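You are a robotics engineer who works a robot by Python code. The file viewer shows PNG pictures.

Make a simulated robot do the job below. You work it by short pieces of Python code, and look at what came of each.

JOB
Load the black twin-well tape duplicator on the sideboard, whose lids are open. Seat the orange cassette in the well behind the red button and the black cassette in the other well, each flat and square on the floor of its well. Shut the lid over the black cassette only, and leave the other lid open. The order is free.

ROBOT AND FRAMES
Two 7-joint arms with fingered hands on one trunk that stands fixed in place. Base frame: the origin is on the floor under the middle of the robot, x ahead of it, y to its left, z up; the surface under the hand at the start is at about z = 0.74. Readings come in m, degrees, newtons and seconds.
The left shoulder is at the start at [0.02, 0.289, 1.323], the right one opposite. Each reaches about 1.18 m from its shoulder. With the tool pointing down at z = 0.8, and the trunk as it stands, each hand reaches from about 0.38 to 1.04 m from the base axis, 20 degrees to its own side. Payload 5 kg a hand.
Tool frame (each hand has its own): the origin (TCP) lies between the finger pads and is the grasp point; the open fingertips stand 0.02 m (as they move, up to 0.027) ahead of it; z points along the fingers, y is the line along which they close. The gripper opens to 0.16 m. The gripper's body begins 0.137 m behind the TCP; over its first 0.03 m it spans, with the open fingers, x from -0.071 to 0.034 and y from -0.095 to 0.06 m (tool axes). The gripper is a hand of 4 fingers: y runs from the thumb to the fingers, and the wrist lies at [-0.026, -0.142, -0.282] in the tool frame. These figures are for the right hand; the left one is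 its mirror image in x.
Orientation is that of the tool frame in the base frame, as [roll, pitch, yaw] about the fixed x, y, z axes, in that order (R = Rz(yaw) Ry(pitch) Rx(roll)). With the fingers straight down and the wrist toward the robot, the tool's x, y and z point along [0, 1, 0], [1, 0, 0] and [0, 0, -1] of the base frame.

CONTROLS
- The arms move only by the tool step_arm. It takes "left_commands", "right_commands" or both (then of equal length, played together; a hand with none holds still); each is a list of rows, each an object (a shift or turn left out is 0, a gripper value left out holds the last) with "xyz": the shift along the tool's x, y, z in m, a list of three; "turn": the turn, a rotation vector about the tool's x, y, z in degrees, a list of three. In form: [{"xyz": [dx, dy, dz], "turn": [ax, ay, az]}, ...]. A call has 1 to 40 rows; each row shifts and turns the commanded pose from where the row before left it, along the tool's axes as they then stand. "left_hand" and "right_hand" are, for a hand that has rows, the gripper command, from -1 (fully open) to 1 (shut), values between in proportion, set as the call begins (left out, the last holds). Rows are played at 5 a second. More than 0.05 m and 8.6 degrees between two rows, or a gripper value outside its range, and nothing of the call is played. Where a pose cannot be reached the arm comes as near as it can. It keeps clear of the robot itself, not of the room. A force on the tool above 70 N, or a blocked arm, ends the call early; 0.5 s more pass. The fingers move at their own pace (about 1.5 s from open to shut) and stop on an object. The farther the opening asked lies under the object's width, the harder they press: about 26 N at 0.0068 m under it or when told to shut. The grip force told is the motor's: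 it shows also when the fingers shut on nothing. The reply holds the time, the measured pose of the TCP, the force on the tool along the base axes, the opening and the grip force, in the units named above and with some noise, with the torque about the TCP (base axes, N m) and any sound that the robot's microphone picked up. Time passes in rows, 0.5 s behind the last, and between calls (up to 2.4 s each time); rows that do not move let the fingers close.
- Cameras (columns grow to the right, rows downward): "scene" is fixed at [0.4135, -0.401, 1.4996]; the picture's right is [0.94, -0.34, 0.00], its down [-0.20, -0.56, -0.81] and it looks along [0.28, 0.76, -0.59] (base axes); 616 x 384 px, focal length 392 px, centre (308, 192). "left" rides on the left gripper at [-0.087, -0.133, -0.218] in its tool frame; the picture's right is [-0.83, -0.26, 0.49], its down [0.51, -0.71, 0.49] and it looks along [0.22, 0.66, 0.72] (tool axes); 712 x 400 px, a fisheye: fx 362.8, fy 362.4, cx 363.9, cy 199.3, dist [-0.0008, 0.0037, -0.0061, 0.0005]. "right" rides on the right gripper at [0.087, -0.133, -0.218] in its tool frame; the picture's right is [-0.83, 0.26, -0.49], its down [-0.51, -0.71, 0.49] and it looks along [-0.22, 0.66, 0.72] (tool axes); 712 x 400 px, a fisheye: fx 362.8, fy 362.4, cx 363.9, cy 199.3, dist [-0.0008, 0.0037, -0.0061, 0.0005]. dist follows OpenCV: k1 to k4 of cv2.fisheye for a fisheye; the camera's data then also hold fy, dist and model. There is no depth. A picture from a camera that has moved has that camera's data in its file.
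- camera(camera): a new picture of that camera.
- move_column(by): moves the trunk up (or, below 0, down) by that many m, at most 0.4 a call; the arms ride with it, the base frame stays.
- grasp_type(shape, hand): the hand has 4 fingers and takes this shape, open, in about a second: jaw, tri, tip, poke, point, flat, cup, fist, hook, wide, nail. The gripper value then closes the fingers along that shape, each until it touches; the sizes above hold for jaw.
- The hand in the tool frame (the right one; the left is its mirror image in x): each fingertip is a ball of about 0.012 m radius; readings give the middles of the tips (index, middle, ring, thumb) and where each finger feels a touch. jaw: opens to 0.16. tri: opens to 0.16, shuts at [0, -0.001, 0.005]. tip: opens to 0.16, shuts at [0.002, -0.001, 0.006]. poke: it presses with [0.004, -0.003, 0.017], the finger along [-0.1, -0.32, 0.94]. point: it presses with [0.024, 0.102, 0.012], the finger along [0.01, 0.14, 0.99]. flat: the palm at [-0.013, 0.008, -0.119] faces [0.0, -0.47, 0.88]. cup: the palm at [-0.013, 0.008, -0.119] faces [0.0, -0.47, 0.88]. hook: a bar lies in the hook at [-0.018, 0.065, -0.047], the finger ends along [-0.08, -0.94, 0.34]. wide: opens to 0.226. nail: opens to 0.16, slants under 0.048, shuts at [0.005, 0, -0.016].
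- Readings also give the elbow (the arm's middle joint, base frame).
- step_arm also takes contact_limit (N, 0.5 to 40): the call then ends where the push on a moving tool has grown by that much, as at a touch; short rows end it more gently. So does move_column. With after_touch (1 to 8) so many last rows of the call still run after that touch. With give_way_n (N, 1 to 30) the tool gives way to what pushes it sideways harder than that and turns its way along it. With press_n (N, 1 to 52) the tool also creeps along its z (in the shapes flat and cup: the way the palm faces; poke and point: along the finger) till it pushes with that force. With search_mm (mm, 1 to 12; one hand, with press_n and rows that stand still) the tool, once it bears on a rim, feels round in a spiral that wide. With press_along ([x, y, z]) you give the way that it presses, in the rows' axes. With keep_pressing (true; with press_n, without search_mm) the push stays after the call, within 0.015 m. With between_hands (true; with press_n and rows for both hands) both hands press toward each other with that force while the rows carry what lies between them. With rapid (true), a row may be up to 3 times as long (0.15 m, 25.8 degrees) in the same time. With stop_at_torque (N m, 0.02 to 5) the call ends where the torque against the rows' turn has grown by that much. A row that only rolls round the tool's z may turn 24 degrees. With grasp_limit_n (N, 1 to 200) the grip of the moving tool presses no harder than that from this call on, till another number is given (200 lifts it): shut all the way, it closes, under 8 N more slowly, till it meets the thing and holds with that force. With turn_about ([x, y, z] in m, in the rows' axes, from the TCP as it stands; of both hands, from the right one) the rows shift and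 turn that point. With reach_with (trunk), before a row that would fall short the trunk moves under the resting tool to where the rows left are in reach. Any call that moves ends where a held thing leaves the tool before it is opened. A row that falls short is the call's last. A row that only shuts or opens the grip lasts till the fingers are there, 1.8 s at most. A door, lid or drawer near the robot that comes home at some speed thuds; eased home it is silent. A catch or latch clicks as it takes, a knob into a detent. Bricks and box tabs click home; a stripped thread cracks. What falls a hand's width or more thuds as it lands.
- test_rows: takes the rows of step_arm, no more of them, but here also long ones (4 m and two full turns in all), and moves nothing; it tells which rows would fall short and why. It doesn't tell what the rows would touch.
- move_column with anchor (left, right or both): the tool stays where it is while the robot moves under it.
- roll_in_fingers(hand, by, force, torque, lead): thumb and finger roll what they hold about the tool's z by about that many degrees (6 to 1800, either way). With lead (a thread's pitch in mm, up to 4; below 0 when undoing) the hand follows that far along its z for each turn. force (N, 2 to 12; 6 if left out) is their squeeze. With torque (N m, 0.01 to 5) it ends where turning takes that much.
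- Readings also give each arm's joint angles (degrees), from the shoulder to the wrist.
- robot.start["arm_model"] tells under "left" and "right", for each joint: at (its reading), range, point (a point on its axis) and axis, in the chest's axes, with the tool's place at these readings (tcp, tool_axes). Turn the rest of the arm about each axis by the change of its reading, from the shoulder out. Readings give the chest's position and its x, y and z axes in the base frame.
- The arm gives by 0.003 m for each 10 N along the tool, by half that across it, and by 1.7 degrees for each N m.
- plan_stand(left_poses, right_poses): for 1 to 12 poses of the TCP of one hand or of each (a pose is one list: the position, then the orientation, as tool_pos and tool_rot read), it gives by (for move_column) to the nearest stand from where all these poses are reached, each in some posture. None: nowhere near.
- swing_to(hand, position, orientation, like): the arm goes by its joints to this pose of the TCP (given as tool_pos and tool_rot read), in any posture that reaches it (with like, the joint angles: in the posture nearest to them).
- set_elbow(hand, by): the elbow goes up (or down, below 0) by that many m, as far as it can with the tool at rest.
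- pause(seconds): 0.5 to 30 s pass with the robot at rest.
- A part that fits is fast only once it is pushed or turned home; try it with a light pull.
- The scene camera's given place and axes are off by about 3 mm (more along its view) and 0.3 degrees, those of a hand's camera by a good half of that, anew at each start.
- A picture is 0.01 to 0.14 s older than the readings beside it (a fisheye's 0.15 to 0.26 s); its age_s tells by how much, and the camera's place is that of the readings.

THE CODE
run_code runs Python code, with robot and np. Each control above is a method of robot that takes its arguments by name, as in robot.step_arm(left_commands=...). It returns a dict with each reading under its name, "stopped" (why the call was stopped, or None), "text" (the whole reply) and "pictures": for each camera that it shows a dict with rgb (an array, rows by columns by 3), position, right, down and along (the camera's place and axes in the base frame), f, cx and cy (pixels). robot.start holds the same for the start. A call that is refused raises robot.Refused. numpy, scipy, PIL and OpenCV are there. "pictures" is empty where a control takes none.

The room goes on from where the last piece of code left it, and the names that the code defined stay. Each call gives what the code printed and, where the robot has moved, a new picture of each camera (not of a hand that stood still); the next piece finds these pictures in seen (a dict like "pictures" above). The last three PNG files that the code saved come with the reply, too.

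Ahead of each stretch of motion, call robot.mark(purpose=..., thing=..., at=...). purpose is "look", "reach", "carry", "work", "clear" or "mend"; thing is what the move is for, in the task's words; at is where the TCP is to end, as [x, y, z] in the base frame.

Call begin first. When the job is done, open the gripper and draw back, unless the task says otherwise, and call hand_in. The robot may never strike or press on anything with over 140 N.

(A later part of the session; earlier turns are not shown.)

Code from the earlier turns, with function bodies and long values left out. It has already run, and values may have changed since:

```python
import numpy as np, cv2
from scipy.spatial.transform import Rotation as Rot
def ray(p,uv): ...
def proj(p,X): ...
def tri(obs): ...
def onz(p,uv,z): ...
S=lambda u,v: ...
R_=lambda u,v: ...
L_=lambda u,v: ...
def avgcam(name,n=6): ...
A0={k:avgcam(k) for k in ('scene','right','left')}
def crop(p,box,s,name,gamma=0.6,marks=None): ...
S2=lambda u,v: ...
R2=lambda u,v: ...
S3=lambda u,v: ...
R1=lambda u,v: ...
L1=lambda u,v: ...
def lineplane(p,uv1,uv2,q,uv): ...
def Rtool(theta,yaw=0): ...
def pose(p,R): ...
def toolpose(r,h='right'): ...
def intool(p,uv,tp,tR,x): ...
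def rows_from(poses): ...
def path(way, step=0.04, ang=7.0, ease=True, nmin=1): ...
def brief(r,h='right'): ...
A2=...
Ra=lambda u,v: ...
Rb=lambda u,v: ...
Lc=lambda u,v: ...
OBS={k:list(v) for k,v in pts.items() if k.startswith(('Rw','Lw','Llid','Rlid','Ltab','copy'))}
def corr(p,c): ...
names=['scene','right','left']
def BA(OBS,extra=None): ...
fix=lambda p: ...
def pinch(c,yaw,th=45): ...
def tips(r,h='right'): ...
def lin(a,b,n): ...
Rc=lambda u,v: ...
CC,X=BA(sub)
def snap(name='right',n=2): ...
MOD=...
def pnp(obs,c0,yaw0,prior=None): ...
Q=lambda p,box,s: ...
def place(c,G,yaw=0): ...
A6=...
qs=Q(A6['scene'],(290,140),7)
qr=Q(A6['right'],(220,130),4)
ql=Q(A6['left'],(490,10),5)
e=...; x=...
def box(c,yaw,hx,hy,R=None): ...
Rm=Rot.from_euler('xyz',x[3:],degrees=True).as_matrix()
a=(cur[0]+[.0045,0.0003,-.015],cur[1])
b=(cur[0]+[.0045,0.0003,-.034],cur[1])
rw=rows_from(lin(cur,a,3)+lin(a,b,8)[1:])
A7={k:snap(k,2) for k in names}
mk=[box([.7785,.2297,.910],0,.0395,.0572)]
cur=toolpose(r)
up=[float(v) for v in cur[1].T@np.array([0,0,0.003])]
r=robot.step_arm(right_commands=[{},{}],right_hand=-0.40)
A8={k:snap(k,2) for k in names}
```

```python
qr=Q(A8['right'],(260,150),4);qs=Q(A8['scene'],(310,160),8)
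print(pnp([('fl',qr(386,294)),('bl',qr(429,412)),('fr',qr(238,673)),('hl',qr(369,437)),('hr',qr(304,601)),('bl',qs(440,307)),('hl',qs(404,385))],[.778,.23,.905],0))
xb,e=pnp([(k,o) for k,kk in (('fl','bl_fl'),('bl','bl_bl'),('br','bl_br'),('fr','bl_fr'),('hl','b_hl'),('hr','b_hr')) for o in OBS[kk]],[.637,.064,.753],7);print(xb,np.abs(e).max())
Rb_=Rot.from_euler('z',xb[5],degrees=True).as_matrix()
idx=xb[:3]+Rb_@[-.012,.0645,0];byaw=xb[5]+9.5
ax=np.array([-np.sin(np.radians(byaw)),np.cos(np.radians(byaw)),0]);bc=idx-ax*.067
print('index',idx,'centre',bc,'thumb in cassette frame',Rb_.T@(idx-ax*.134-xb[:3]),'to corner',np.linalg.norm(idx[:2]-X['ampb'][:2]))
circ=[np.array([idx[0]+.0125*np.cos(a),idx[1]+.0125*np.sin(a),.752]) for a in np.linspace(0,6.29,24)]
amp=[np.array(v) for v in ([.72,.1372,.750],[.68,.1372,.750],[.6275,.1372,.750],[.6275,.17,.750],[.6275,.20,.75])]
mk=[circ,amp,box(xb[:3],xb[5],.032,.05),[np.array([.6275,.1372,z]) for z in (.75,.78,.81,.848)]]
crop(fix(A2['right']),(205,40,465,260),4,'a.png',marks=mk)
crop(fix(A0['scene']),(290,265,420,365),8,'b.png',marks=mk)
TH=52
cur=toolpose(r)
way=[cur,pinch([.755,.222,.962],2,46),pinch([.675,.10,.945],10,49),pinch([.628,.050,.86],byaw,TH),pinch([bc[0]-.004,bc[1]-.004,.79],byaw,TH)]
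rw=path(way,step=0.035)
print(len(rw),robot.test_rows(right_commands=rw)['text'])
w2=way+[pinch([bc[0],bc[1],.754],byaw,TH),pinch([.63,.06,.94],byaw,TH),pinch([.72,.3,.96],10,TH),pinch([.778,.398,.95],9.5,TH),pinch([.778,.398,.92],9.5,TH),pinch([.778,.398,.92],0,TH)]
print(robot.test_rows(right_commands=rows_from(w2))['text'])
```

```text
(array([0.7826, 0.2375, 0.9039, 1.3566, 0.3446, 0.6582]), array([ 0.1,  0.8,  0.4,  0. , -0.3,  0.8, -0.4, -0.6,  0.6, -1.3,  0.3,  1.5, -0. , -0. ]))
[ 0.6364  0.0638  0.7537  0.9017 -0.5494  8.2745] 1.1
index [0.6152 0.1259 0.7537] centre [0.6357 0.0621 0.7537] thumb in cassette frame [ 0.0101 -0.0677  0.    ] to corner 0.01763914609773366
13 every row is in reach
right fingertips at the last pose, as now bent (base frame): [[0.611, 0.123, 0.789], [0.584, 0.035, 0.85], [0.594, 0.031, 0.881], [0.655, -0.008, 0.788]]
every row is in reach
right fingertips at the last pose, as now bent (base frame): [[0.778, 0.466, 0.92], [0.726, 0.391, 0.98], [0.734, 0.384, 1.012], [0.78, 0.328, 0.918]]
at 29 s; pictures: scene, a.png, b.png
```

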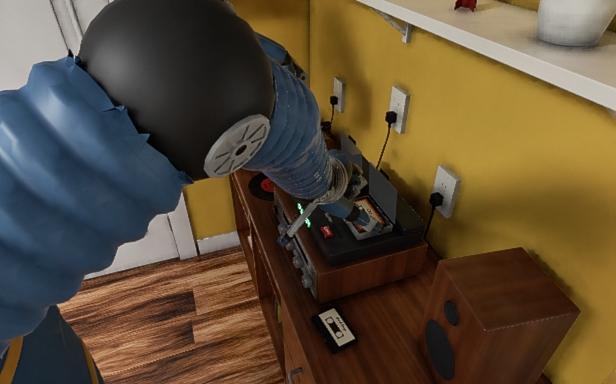

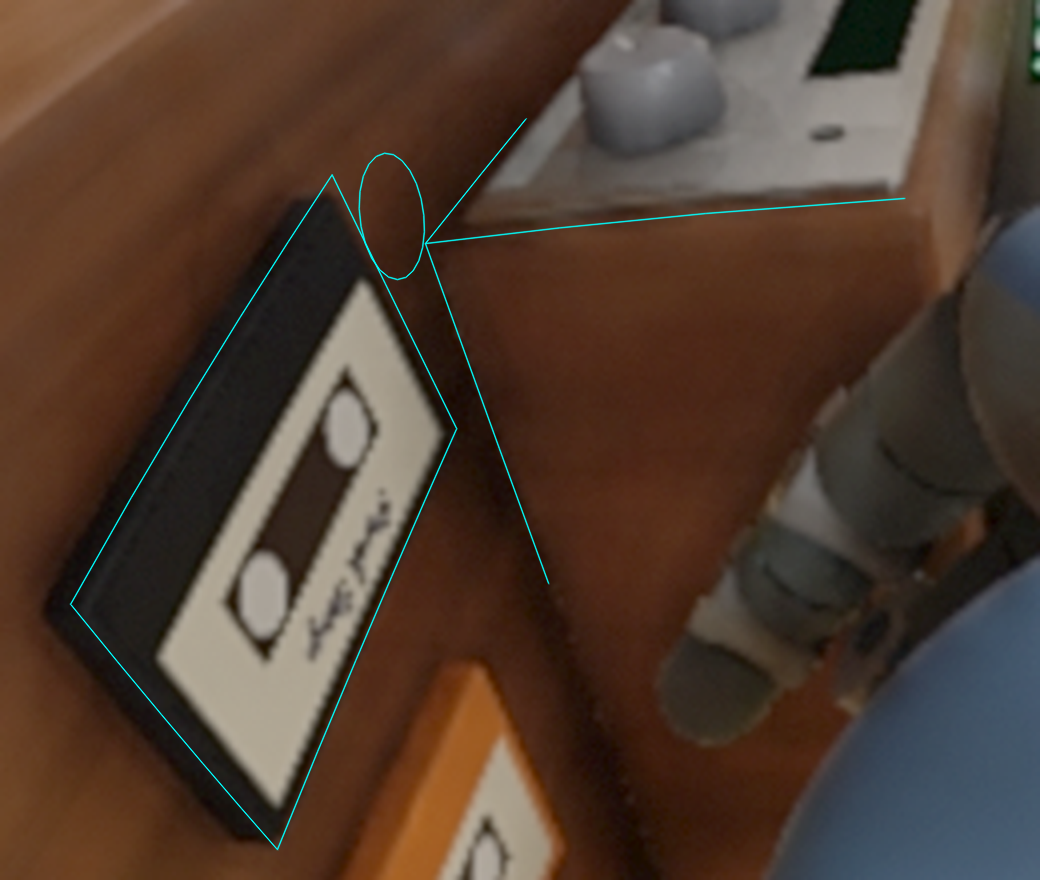

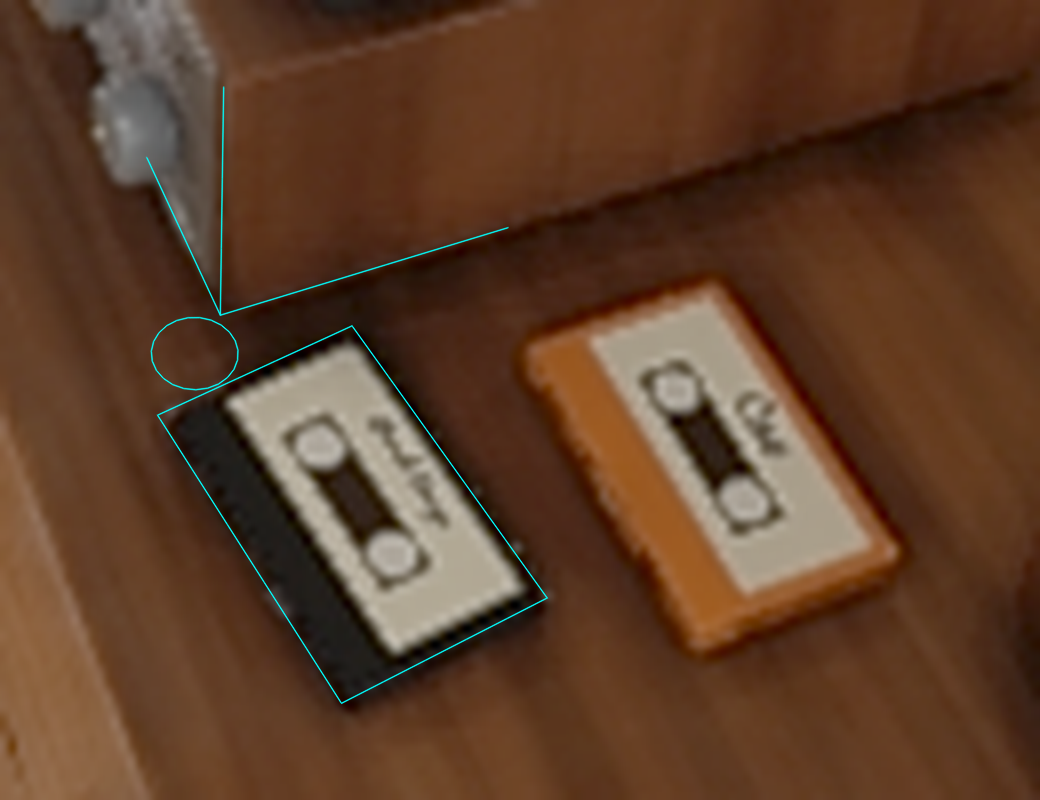

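```python
way=[cur,pinch([.757,.224,.960],1,46),pinch([.668,.088,.942],11,49),pinch([.630,.054,.86],byaw,TH),pinch([bc[0]-.002,bc[1]-.003,.785],byaw,TH)]
rw=path(way,step=0.035)
t=robot.test_rows(right_commands=rw)['text'];print(len(rw),t)
if t.startswith('every'):
    robot.mark(purpose='reach',thing='black cassette',at=[float(v) for v in pinch(bc,byaw,TH)[0]])
    r=robot.step_arm(right_commands=rw,right_hand=-0.36)
    brief(r);print(tips(r))
    A9={k:snap(k,2) for k in names}
    crop(fix(A9['right']),(250,100,470,400),4,'b.png',marks=[circ,amp,box(xb[:3],xb[5],.031,.049)])
    crop(fix(A9['left']),(510,40,680,190),6,'c.png')
    crop(fix(A9['scene']),(310,160,430,260),8,'a.png')
```

```text
13 every row is in reach
right fingertips at the last pose, as now bent (base frame): [[0.613, 0.124, 0.784], [0.586, 0.036, 0.845], [0.596, 0.033, 0.876], [0.657, -0.007, 0.783]]
  tool_pos [0.6307, 0.057, 0.785]
  tool_rot [178.3, 52.1, -162.2]
  contact_force [0.0, 0.0, -0.3]
  torque [0.0, -0.02, 0.0]
  opening 0.1102
  gripper_force 0.0
  fingertips [[0.0, 0.0661, 0.007], [-0.0157, -0.0053, -0.0738], [-0.045, -0.0109, -0.0872], [-0.0005, -0.0691, 0.0054]]
  joint angles [98.5, 25.1, 44.7, 112.9, -34.2, 24.3, -115.6]
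  elbow [0.4358, -0.4554, 1.2519]
  stopped None t 32.2 chest [0.0086, 0.0025, 1.2185]
  > right joints allow a turn about the tool's z of: [210.0, -240.0]
[[ 0.6142  0.1213  0.7819]
 [ 0.5869  0.0351  0.8426]
 [ 0.5959  0.0317  0.8739]
 [ 0.6577 -0.0067  0.7808]]
at 32 s; pictures: scene, right, b.png, c.png, a.png
```

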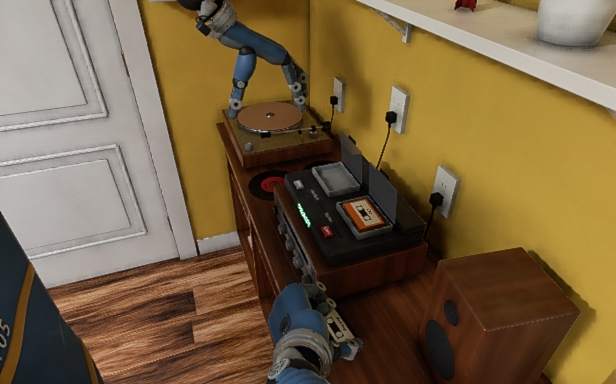

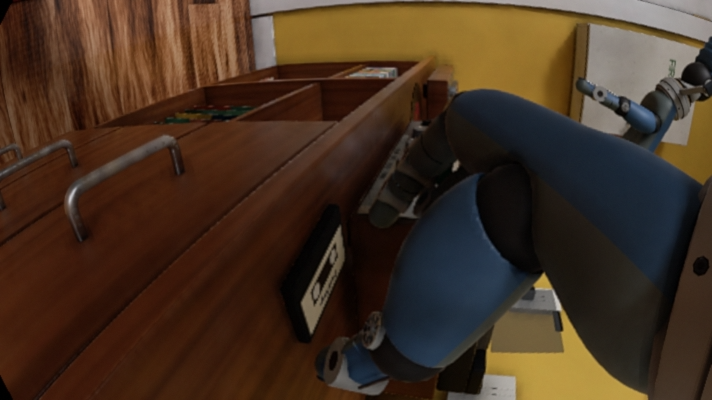

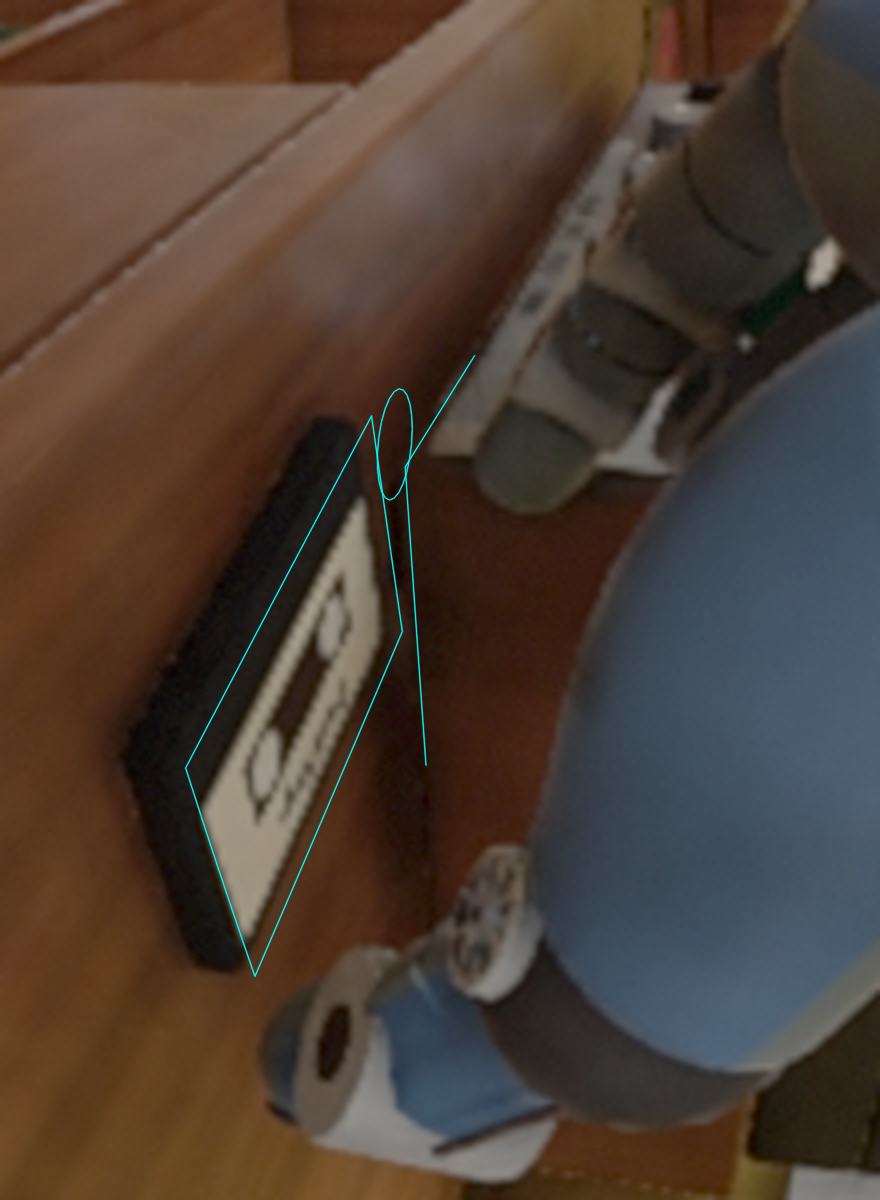

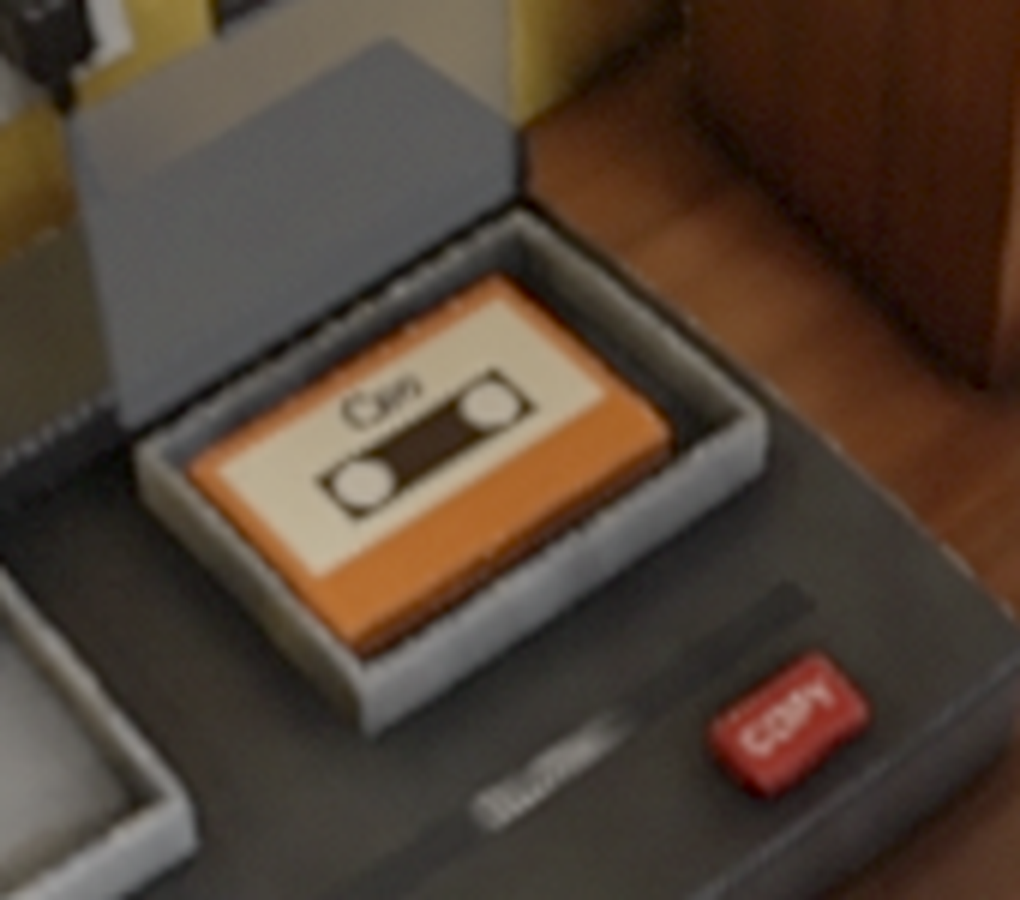

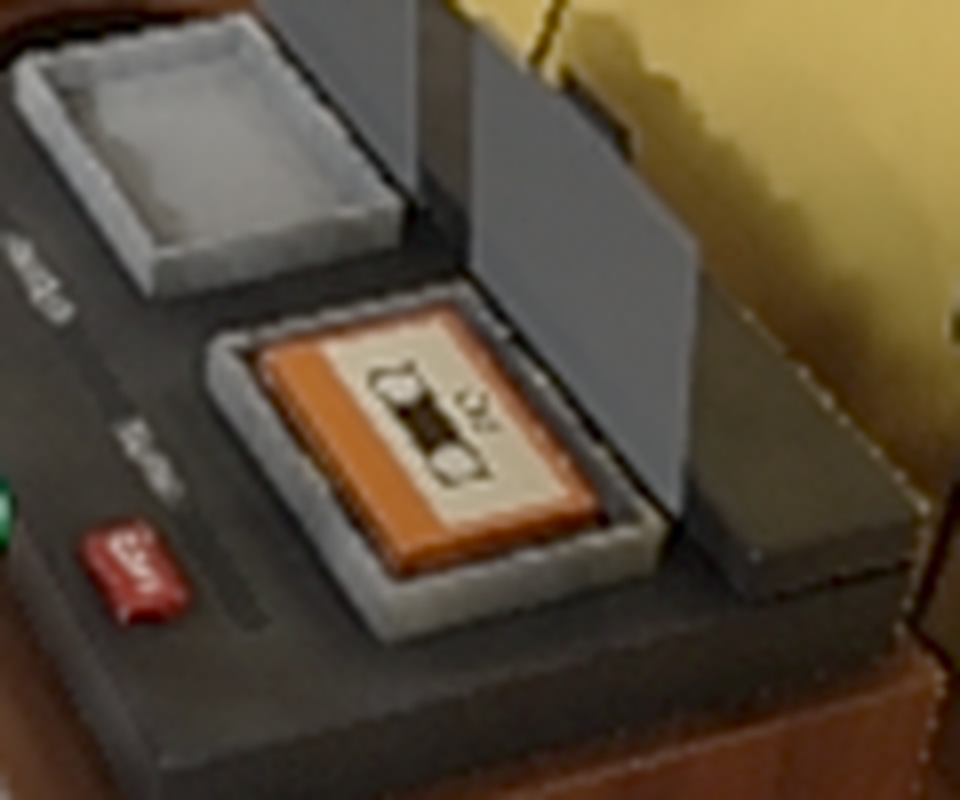

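```python
qr=Q(A9['right'],(250,100),4)
ob=[('fl',qr(364,492)),('bl',qr(383,630)),('br',qr(247,940)),('fr',qr(200,808)),('hl',qr(333,625)),('hr',qr(265,768))]
print(pnp(ob,xb[:3],8))
for z in (.752,.753): print(z,[onz(fix(p),uv,z)[:2] for k,(p,uv) in ob])
old=[(k,o) for k,kk in (('fl','bl_fl'),('bl','bl_bl'),('br','bl_br'),('fr','bl_fr'),('hl','b_hl'),('hr','b_hr')) for o in OBS[kk] if o[0]['name']=='right']
x2,e=pnp(ob+old,xb[:3],8);print(x2,e[:12])
print([X[k][:2] for k in ('bl_fl','bl_bl','bl_br','bl_fr','b_hl','b_hr')])
qs=Q(A9['scene'],(310,160),8);ql=Q(A9['left'],(510,40),6)
print('orange',pnp([('fl',ql(313,578)),('bl',ql(213,467)),('br',ql(503,296)),('fr',ql(608,395)),('hl',ql(364,485)),('hr',ql(493,404)),('fl',qs(320,340)),('bl',qs(438,311)),('br',qs(570,500)),('fr',qs(446,528)),('hl',qs(402,386)),('hr',qs(455,463))],[.778,.23,.905],0))
```

```text
(array([ 0.6356,  0.064 ,  0.7506,  0.4154, -0.3863,  8.4423]), array([-0.4,  0.8,  0.4,  0.2, -0.4,  0.5,  0.1,  1. , -0. , -0.5,  0.3, -2. ]))
0.752 [array([0.6151, 0.1042]), array([0.6542, 0.1086]), array([0.6669, 0.0225]), array([0.6261, 0.0156]), array([0.633 , 0.0804]), array([0.6388, 0.0413])]
0.753 [array([0.6135, 0.1017]), array([0.6522, 0.106 ]), array([0.6648, 0.0208]), array([0.6244, 0.0139]), array([0.6313, 0.0781]), array([0.6369, 0.0393])]
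[ 0.6374  0.0653  0.7515  0.4781 -0.6277  8.5657] [ 1.1  1.8  2.   1.   1.6  1.   2.2  2.   1.7  0.4  2.3 -1.1]
[array([0.6172, 0.106 ]), array([0.6588, 0.1133]), array([0.6708, 0.0238]), array([0.6301, 0.0179]), array([0.6358, 0.0833]), array([0.6416, 0.0452])]
orange (array([ 0.7783,  0.2352,  0.9074,  0.4299, -0.4625, -1.2761]), array([ 0.3, -0.5,  0.1, -0.4, -0.5,  0.2,  0.1,  0.2,  0.1, -0.3, -0.2,  0.5,  0.1,  0.6,  0.2,  0.9,  0.1, -0.6, -0.1, -0.2, -0.6, -0.3, -0.3, -0.1]))
at 32 s; pictures: none, as the robot has not moved
```

```python
RX=Rot.from_euler('x',-0.9,degrees=True).as_matrix();MID=np.array([-0.0002,-0.0015,0.0062])
cur=toolpose(r)
bc=np.array([0.6350,0.0612])
a=pinch([*bc,0.770],byaw,TH);b=pinch([*bc,0.748],byaw,TH)
robot.mark(purpose='reach',thing='black cassette',at=[float(v) for v in pinch([*bc,.754],byaw,TH)[0]])
r=robot.step_arm(right_commands=rows_from(lin(cur,a,2)+lin(a,b,8)[1:]),contact_limit=3)
brief(r);print(tips(r))
A10={k:snap(k,2) for k in ('right','scene')}
crop(fix(A10['right']),(270,150,470,400),5,'b.png')
crop(fix(A10['scene']),(280,270,400,384),8,'a.png')
```

```text
tool_pos [0.6289, 0.0637, 0.7569]
  tool_rot [180.0, 52.0, -161.6]
  contact_force [0.0, 0.3, 1.1]
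  torque [-0.13, -0.08, 0.03]
  opening 0.1093
  gripper_force 0.0
  fingertips [[0.0, 0.0661, 0.007], [-0.0157, -0.0053, -0.0738], [-0.045, -0.0109, -0.0872], [-0.0011, -0.0676, 0.0051]]
  joint angles [96.5, 22.2, 43.3, 110.9, -33.8, 26.9, -115.8]
  elbow [0.4413, -0.4366, 1.2368]
  stopped stopped in row 10 (right hand): the force on the tool changed by as much as was asked; the commanded pose now lies on the row's line, as far along as the tool got t 35.2 chest [0.0084, 0.0027, 1.2185]
  > right_touch: [-, -, -, [0.0062, -0.0774, 0.0204]]
  > right joints allow a turn about the tool's z of: [210.0, -80.0]
  > stopped in row 10 (right hand): the force on the tool changed by as much as was asked; the commanded pose now lies on the row's line, as far along as the tool got
[[0.6133 0.1282 0.7526]
 [0.5846 0.0434 0.8147]
 [0.5934 0.0404 0.846 ]
 [0.6547 0.001  0.7546]]
at 35 s; pictures: scene, right, b.png, a.png
```

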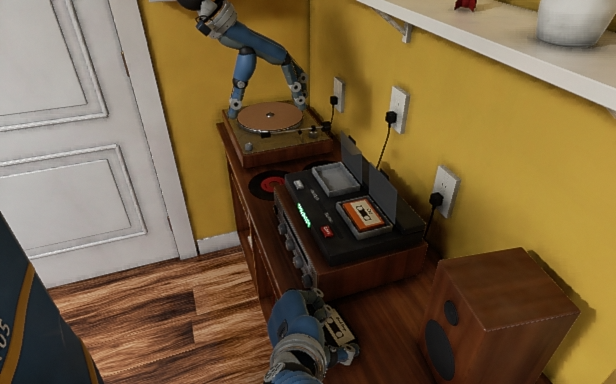

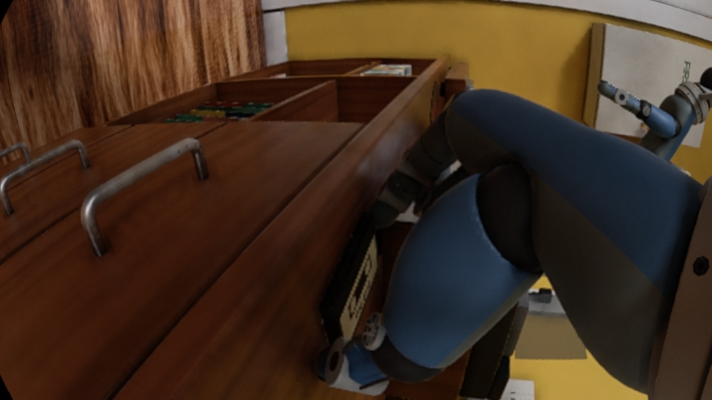

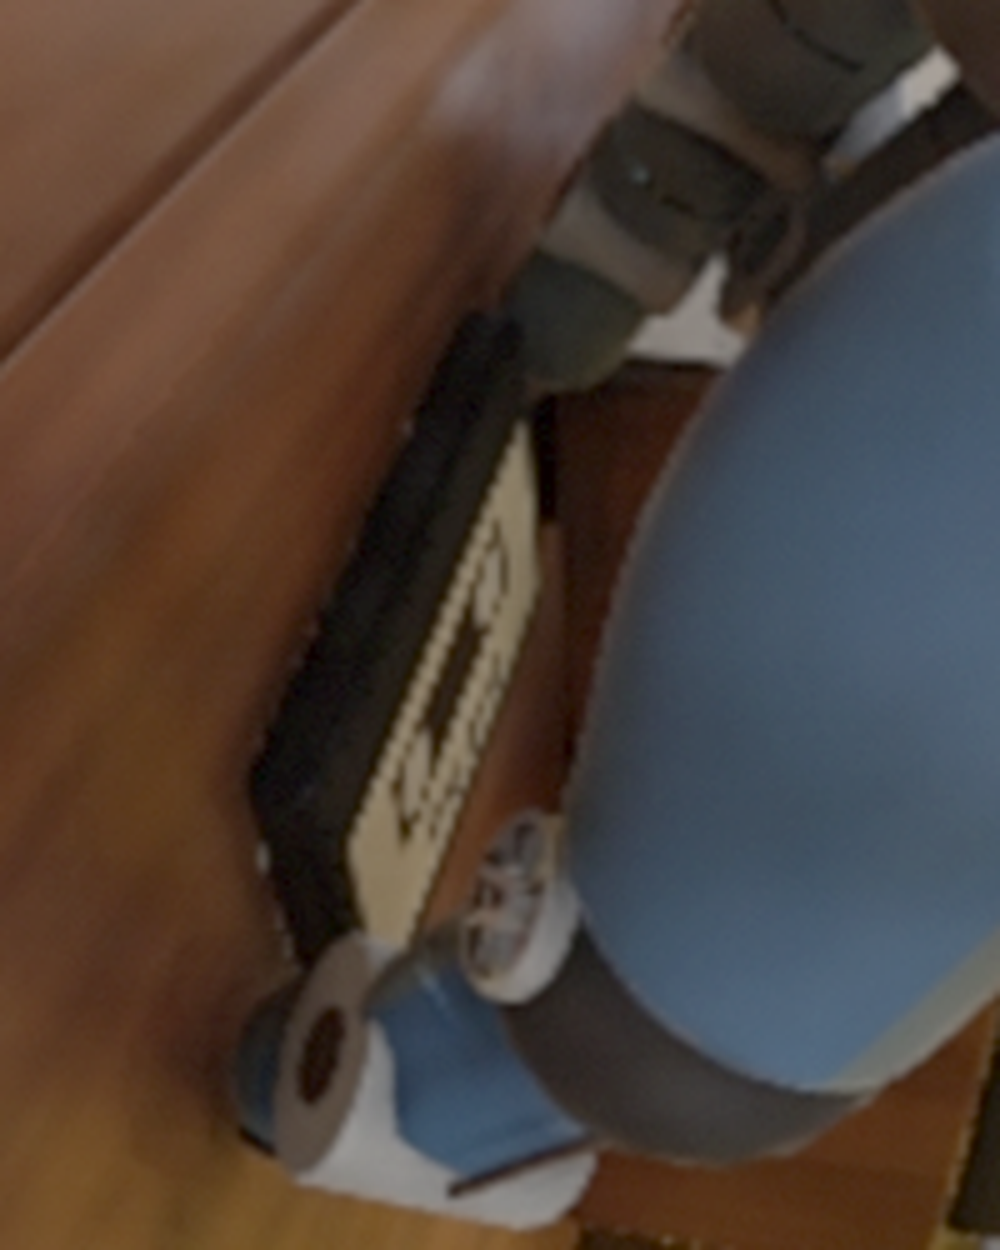

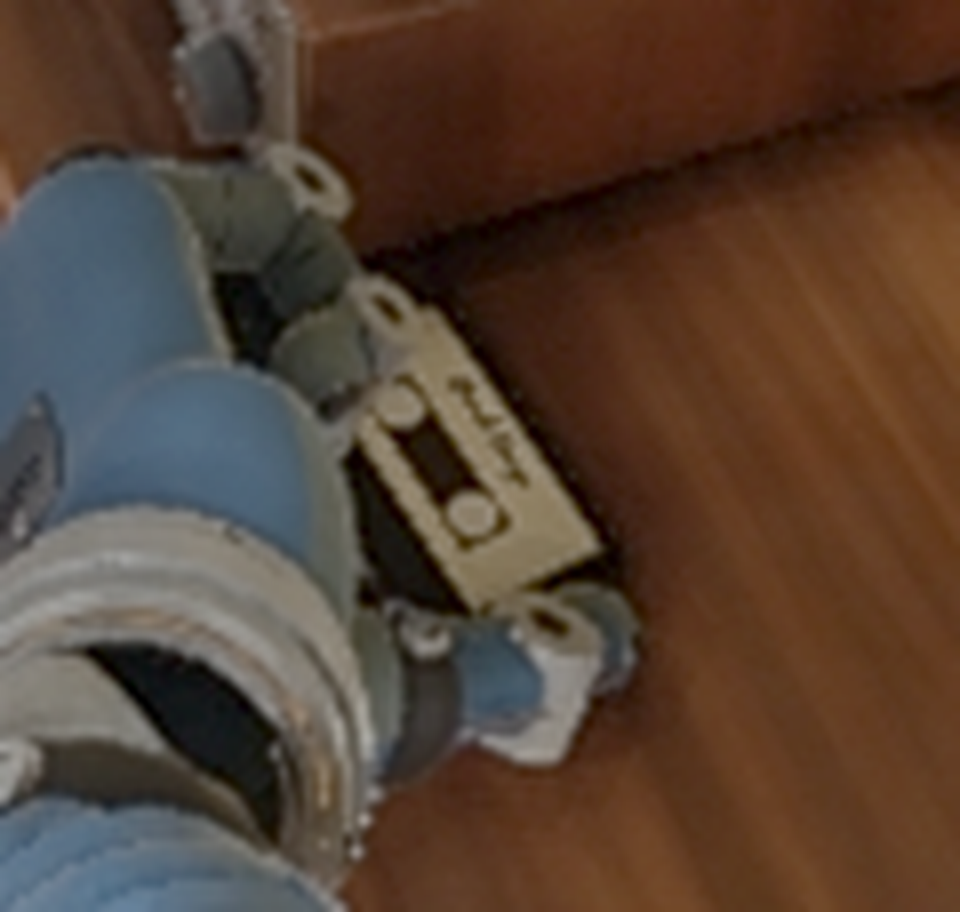

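```python
tp,tR=toolpose(r)
dn=[float(v) for v in tR.T@np.array([0,0,-1.])]
r=robot.step_arm(right_commands=[{},{},{},{}],right_hand=1,grasp_limit_n=10,press_n=2.5,press_along=dn)
brief(r);print(tips(r))
A11=snap()
crop(A11,(270,150,470,400),5,'a.png')
if 0.088<r['right_opening']<0.103:
    robot.mark(purpose='carry',thing='black cassette',at=[0.772,0.402,0.925])
    cur=toolpose(r)
    ps=[cur]+[(cur[0]+np.array([-0.04*z,-0.16*z,z]),cur[1]) for z in (0.004,0.010,0.018,0.03,0.042,0.05)]
    r=robot.step_arm(right_commands=rows_from(ps))
    brief(r);print(tips(r))
    A12={k:snap(k,2) for k in ('right','scene')}
    crop(A12['right'],(270,150,470,400),5,'b.png')
    crop(A12['scene'],(280,250,400,364),8,'c.png')
```

```text
tool_pos [0.6284, 0.0638, 0.7565]
  tool_rot [179.3, 51.9, -162.0]
  contact_force [0.7, -0.1, 0.8]
  torque [-0.1, -0.07, -0.02]
  opening 0.0953
  gripper_force 10.4
  fingertips [[-0.0008, 0.0599, 0.0064], [-0.0158, -0.0056, -0.0808], [-0.0447, -0.0111, -0.0946], [-0.0019, -0.0632, 0.0039]]
  joint angles [96.1, 22.6, 43.7, 110.8, -34.4, 26.6, -115.5]
  elbow [0.4431, -0.4396, 1.2347]
  stopped None t 36.6 chest [0.0084, 0.0025, 1.2185]
  > left_mean force: [-0.05, 0.02, -0.08]
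  > right_mean force: [0.21, -0.71, 2.17]
  > right_touch: [[0.0017, 0.0494, 0.0066], -, -, [0.0009, -0.0553, 0.0098]]
  > right joints allow a turn about the tool's z of: [210.0, -80.0]
[[0.6146 0.1224 0.7536]
 [0.5793 0.0409 0.8187]
 [0.5877 0.0377 0.85  ]
 [0.6525 0.0052 0.7551]]
  tool_pos [0.6259, 0.0555, 0.8072]
  tool_rot [179.4, 51.8, -161.9]
  contact_force [0.1, 0.6, -0.6]
  torque [-0.03, 0.03, -0.03]
  opening 0.095
  gripper_force 10.1
  fingertips [[0.0001, 0.0584, 0.0069], [-0.0148, -0.0039, -0.0925], [-0.0447, -0.0072, -0.1033], [-0.0006, -0.0626, 0.0041]]
  joint angles [103.0, 23.8, 42.4, 115.5, -31.5, 25.9, -114.4]
  elbow [0.4338, -0.4478, 1.2851]
  stopped None t 38.2 chest [0.0083, 0.0026, 1.2185]
  > right_touch: [[0.0029, 0.0496, 0.0056], -, -, [0.0007, -0.0527, 0.0082]]
  > right joints allow a turn about the tool's z of: [210.0, -90.0]
[[ 0.6124  0.1126  0.8032]
 [ 0.5671  0.0311  0.876 ]
 [ 0.5776  0.031   0.9062]
 [ 0.6492 -0.0027  0.8047]]
at 38 s; pictures: scene, right, a.png, b.png, c.png
```

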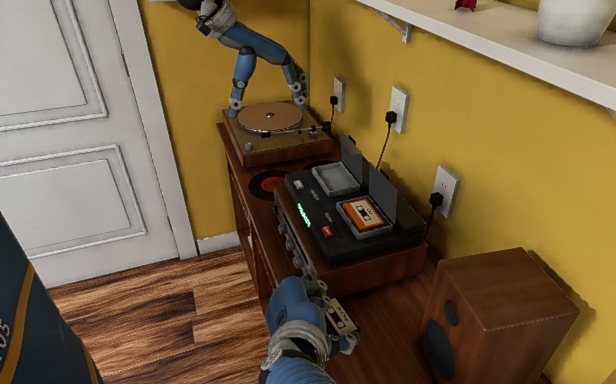

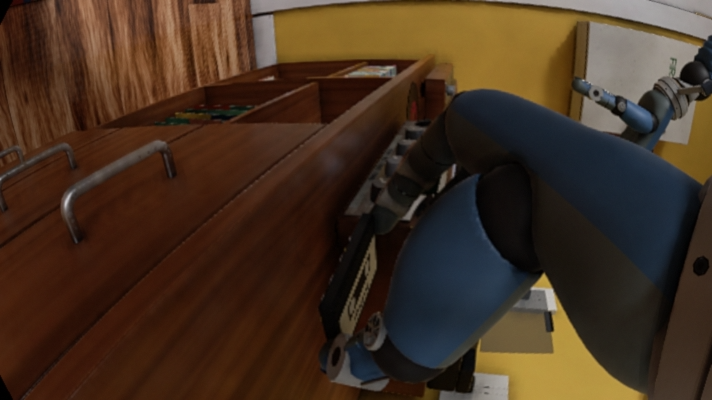

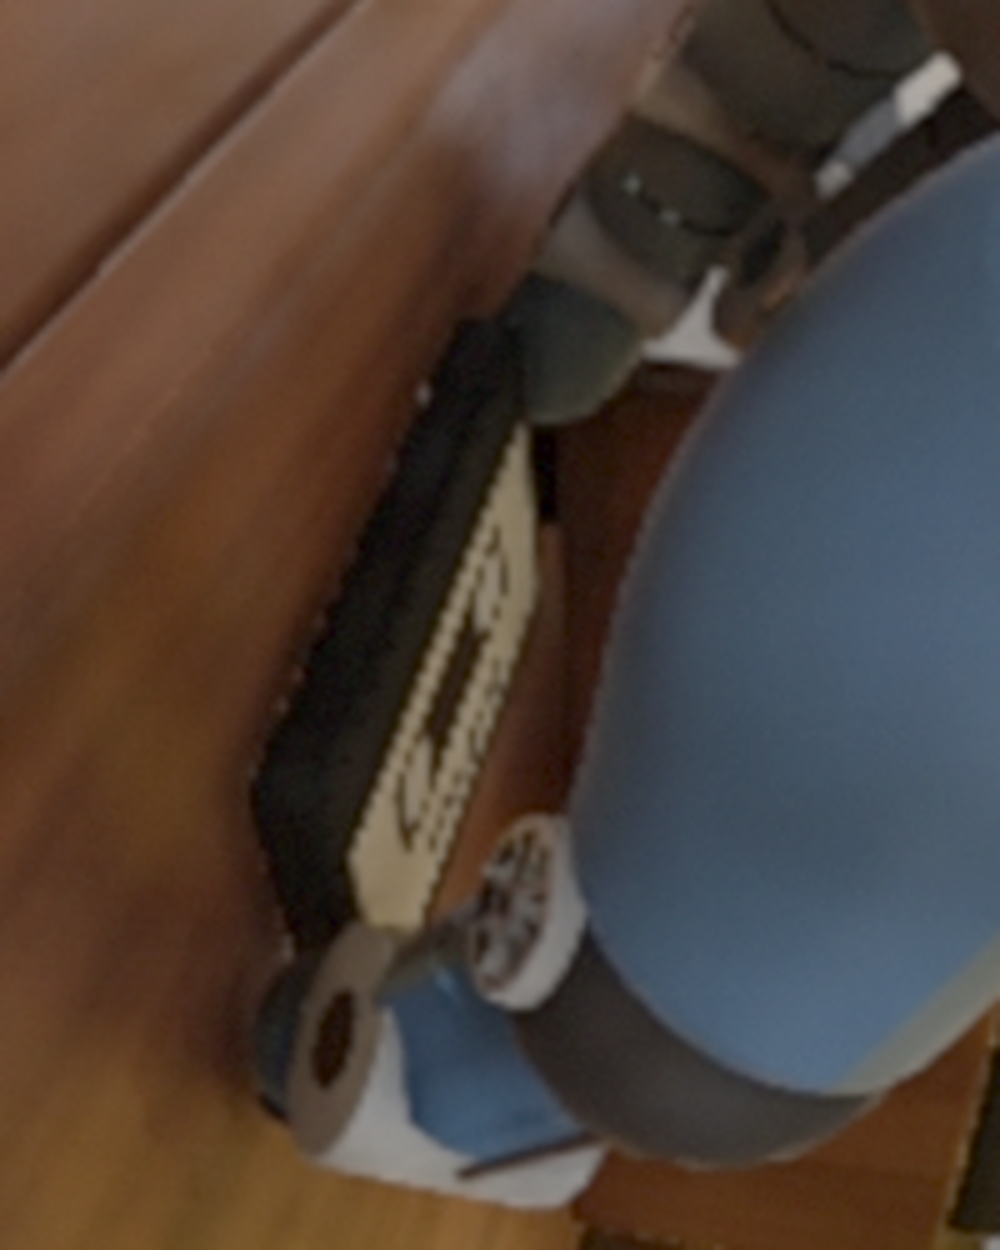

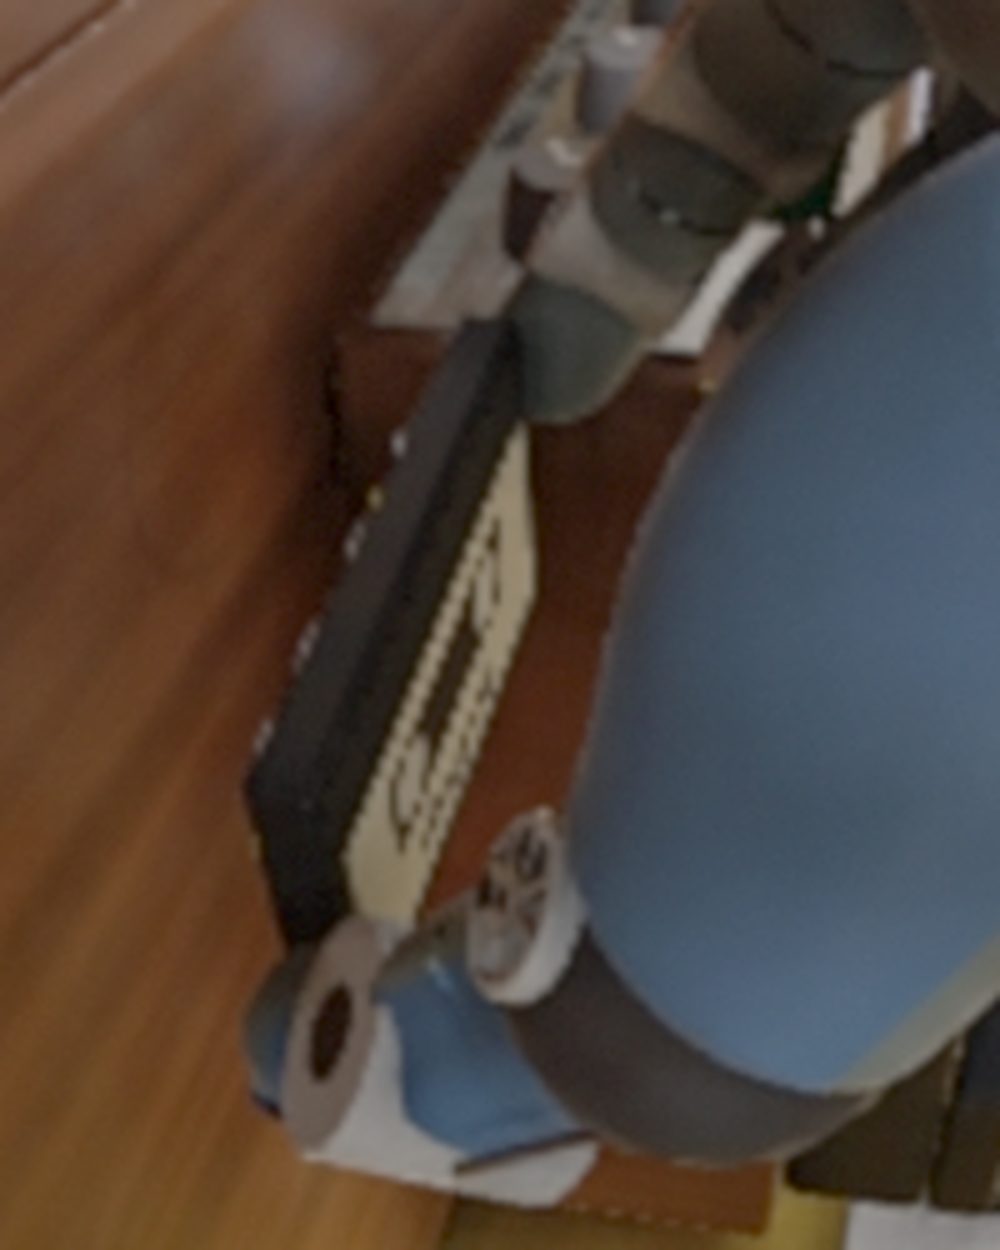

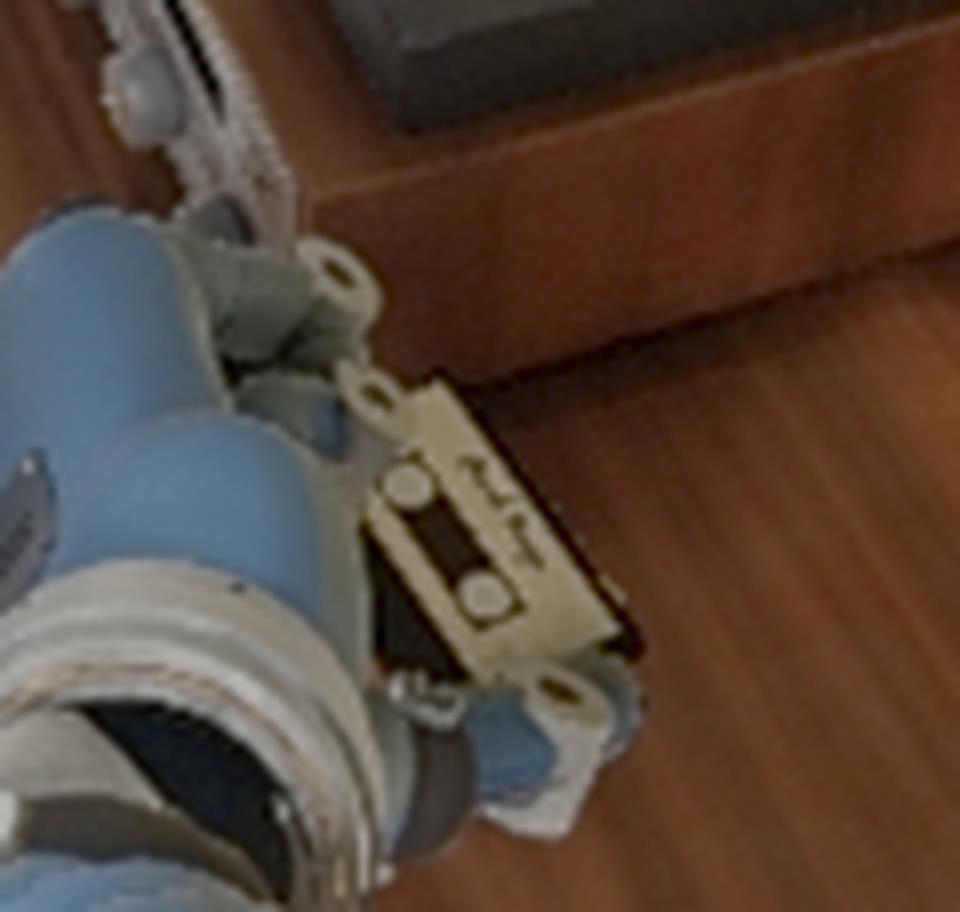

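```python
qr=Q(A12['right'],(270,150),5);qs=Q(A12['scene'],(280,250),8)
x,e=pnp([('fl',qr(524,418)),('bl',qr(538,592)),('fr',qr(345,858)),('bl',qs(438,382)),('br',qs(620,630)),('hl',qs(408,485)),('hr',qs(484,595))],[.632,.056,.80],8);print(x,e,tips(r)[[0,3]].mean(0))
cur=toolpose(r)
c0=np.array([x[0],x[1],x[2]]);Rc0=Rot.from_euler('xyz',[0,0,x[5]],degrees=True).as_matrix()
G=(cur[1].T@(c0-cur[0]),cur[1].T@Rc0)
way=[cur,place([.630,.052,.89],G,x[5]),place([.642,.085,.945],G,7),place([.70,.24,.962],G,3),place([.758,.365,.958],G,.5),place([.7735,.398,.945],G)]
rw=path(way,step=0.032)
t=robot.test_rows(right_commands=rw)['text'];print(len(rw),t)
if t.startswith('every') and abs(x[5]-8.5)<3 and np.linalg.norm(c0-tips(r)[[0,3]].mean(0))<0.008:
    robot.mark(purpose='carry',thing='black cassette',at=[float(v) for v in place([.778,.398,.917],G)[0]])
    r=robot.step_arm(right_commands=rw)
    brief(r);print(tips(r))
    A13={k:snap(k,3) for k in names}
    tp,tR=toolpose(r)
    mk=[box([.7778,.3984,.910],0,.0435,.0612),box(tp+tR@G[0],0,.031,.049,tR@G[1])]
    crop(fix(A13['scene']),(280,110,400,220),8,'a.png',marks=mk)
    crop(fix(A13['right']),(250,150,450,400),5,'b.png',marks=mk)
    crop(fix(A13['left']),(400,70,590,250),6,'c.png',marks=mk)
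```

```text
[0.6334 0.0547 0.8027 0.6584 0.274  8.7887] [-0.   0.7  0.  -0.4  0.  -0.1 -0.  -0.1  0.1 -0.1 -0.4  0.2 -0.2  0.2] [0.6308 0.055  0.804 ]
18 every row is in reach
right fingertips at the last pose, as now bent (base frame): [[0.763, 0.457, 0.946], [0.706, 0.383, 1.018], [0.716, 0.381, 1.049], [0.782, 0.337, 0.947]]
  tool_pos [0.768, 0.3967, 0.9512]
  tool_rot [179.2, 51.8, -170.8]
  contact_force [0.4, -0.5, -0.4]
  torque [0.01, 0.01, -0.01]
  opening 0.0955
  gripper_force 9.9
  fingertips [[0.0001, 0.0584, 0.0069], [-0.0148, -0.0039, -0.0925], [-0.0444, -0.0059, -0.1032], [-0.0018, -0.0631, 0.0048]]
  joint angles [113.4, -22.4, 44.2, 66.4, 21.8, 9.3, -121.0]
  elbow [0.4, -0.0973, 1.3537]
  stopped None t 43.0 chest [0.0089, 0.0063, 1.2183]
  > right_touch: [[0.0035, 0.0498, 0.0071], -, -, [0.0005, -0.0517, 0.0085]]
  > right joints allow a turn about the tool's z of: [90.0, 0.0]
[[0.7633 0.4552 0.9474]
 [0.7062 0.3814 1.02  ]
 [0.7163 0.3809 1.0499]
 [0.7836 0.3354 0.9491]]
at 43 s; pictures: scene, right, a.png, b.png, c.png
```

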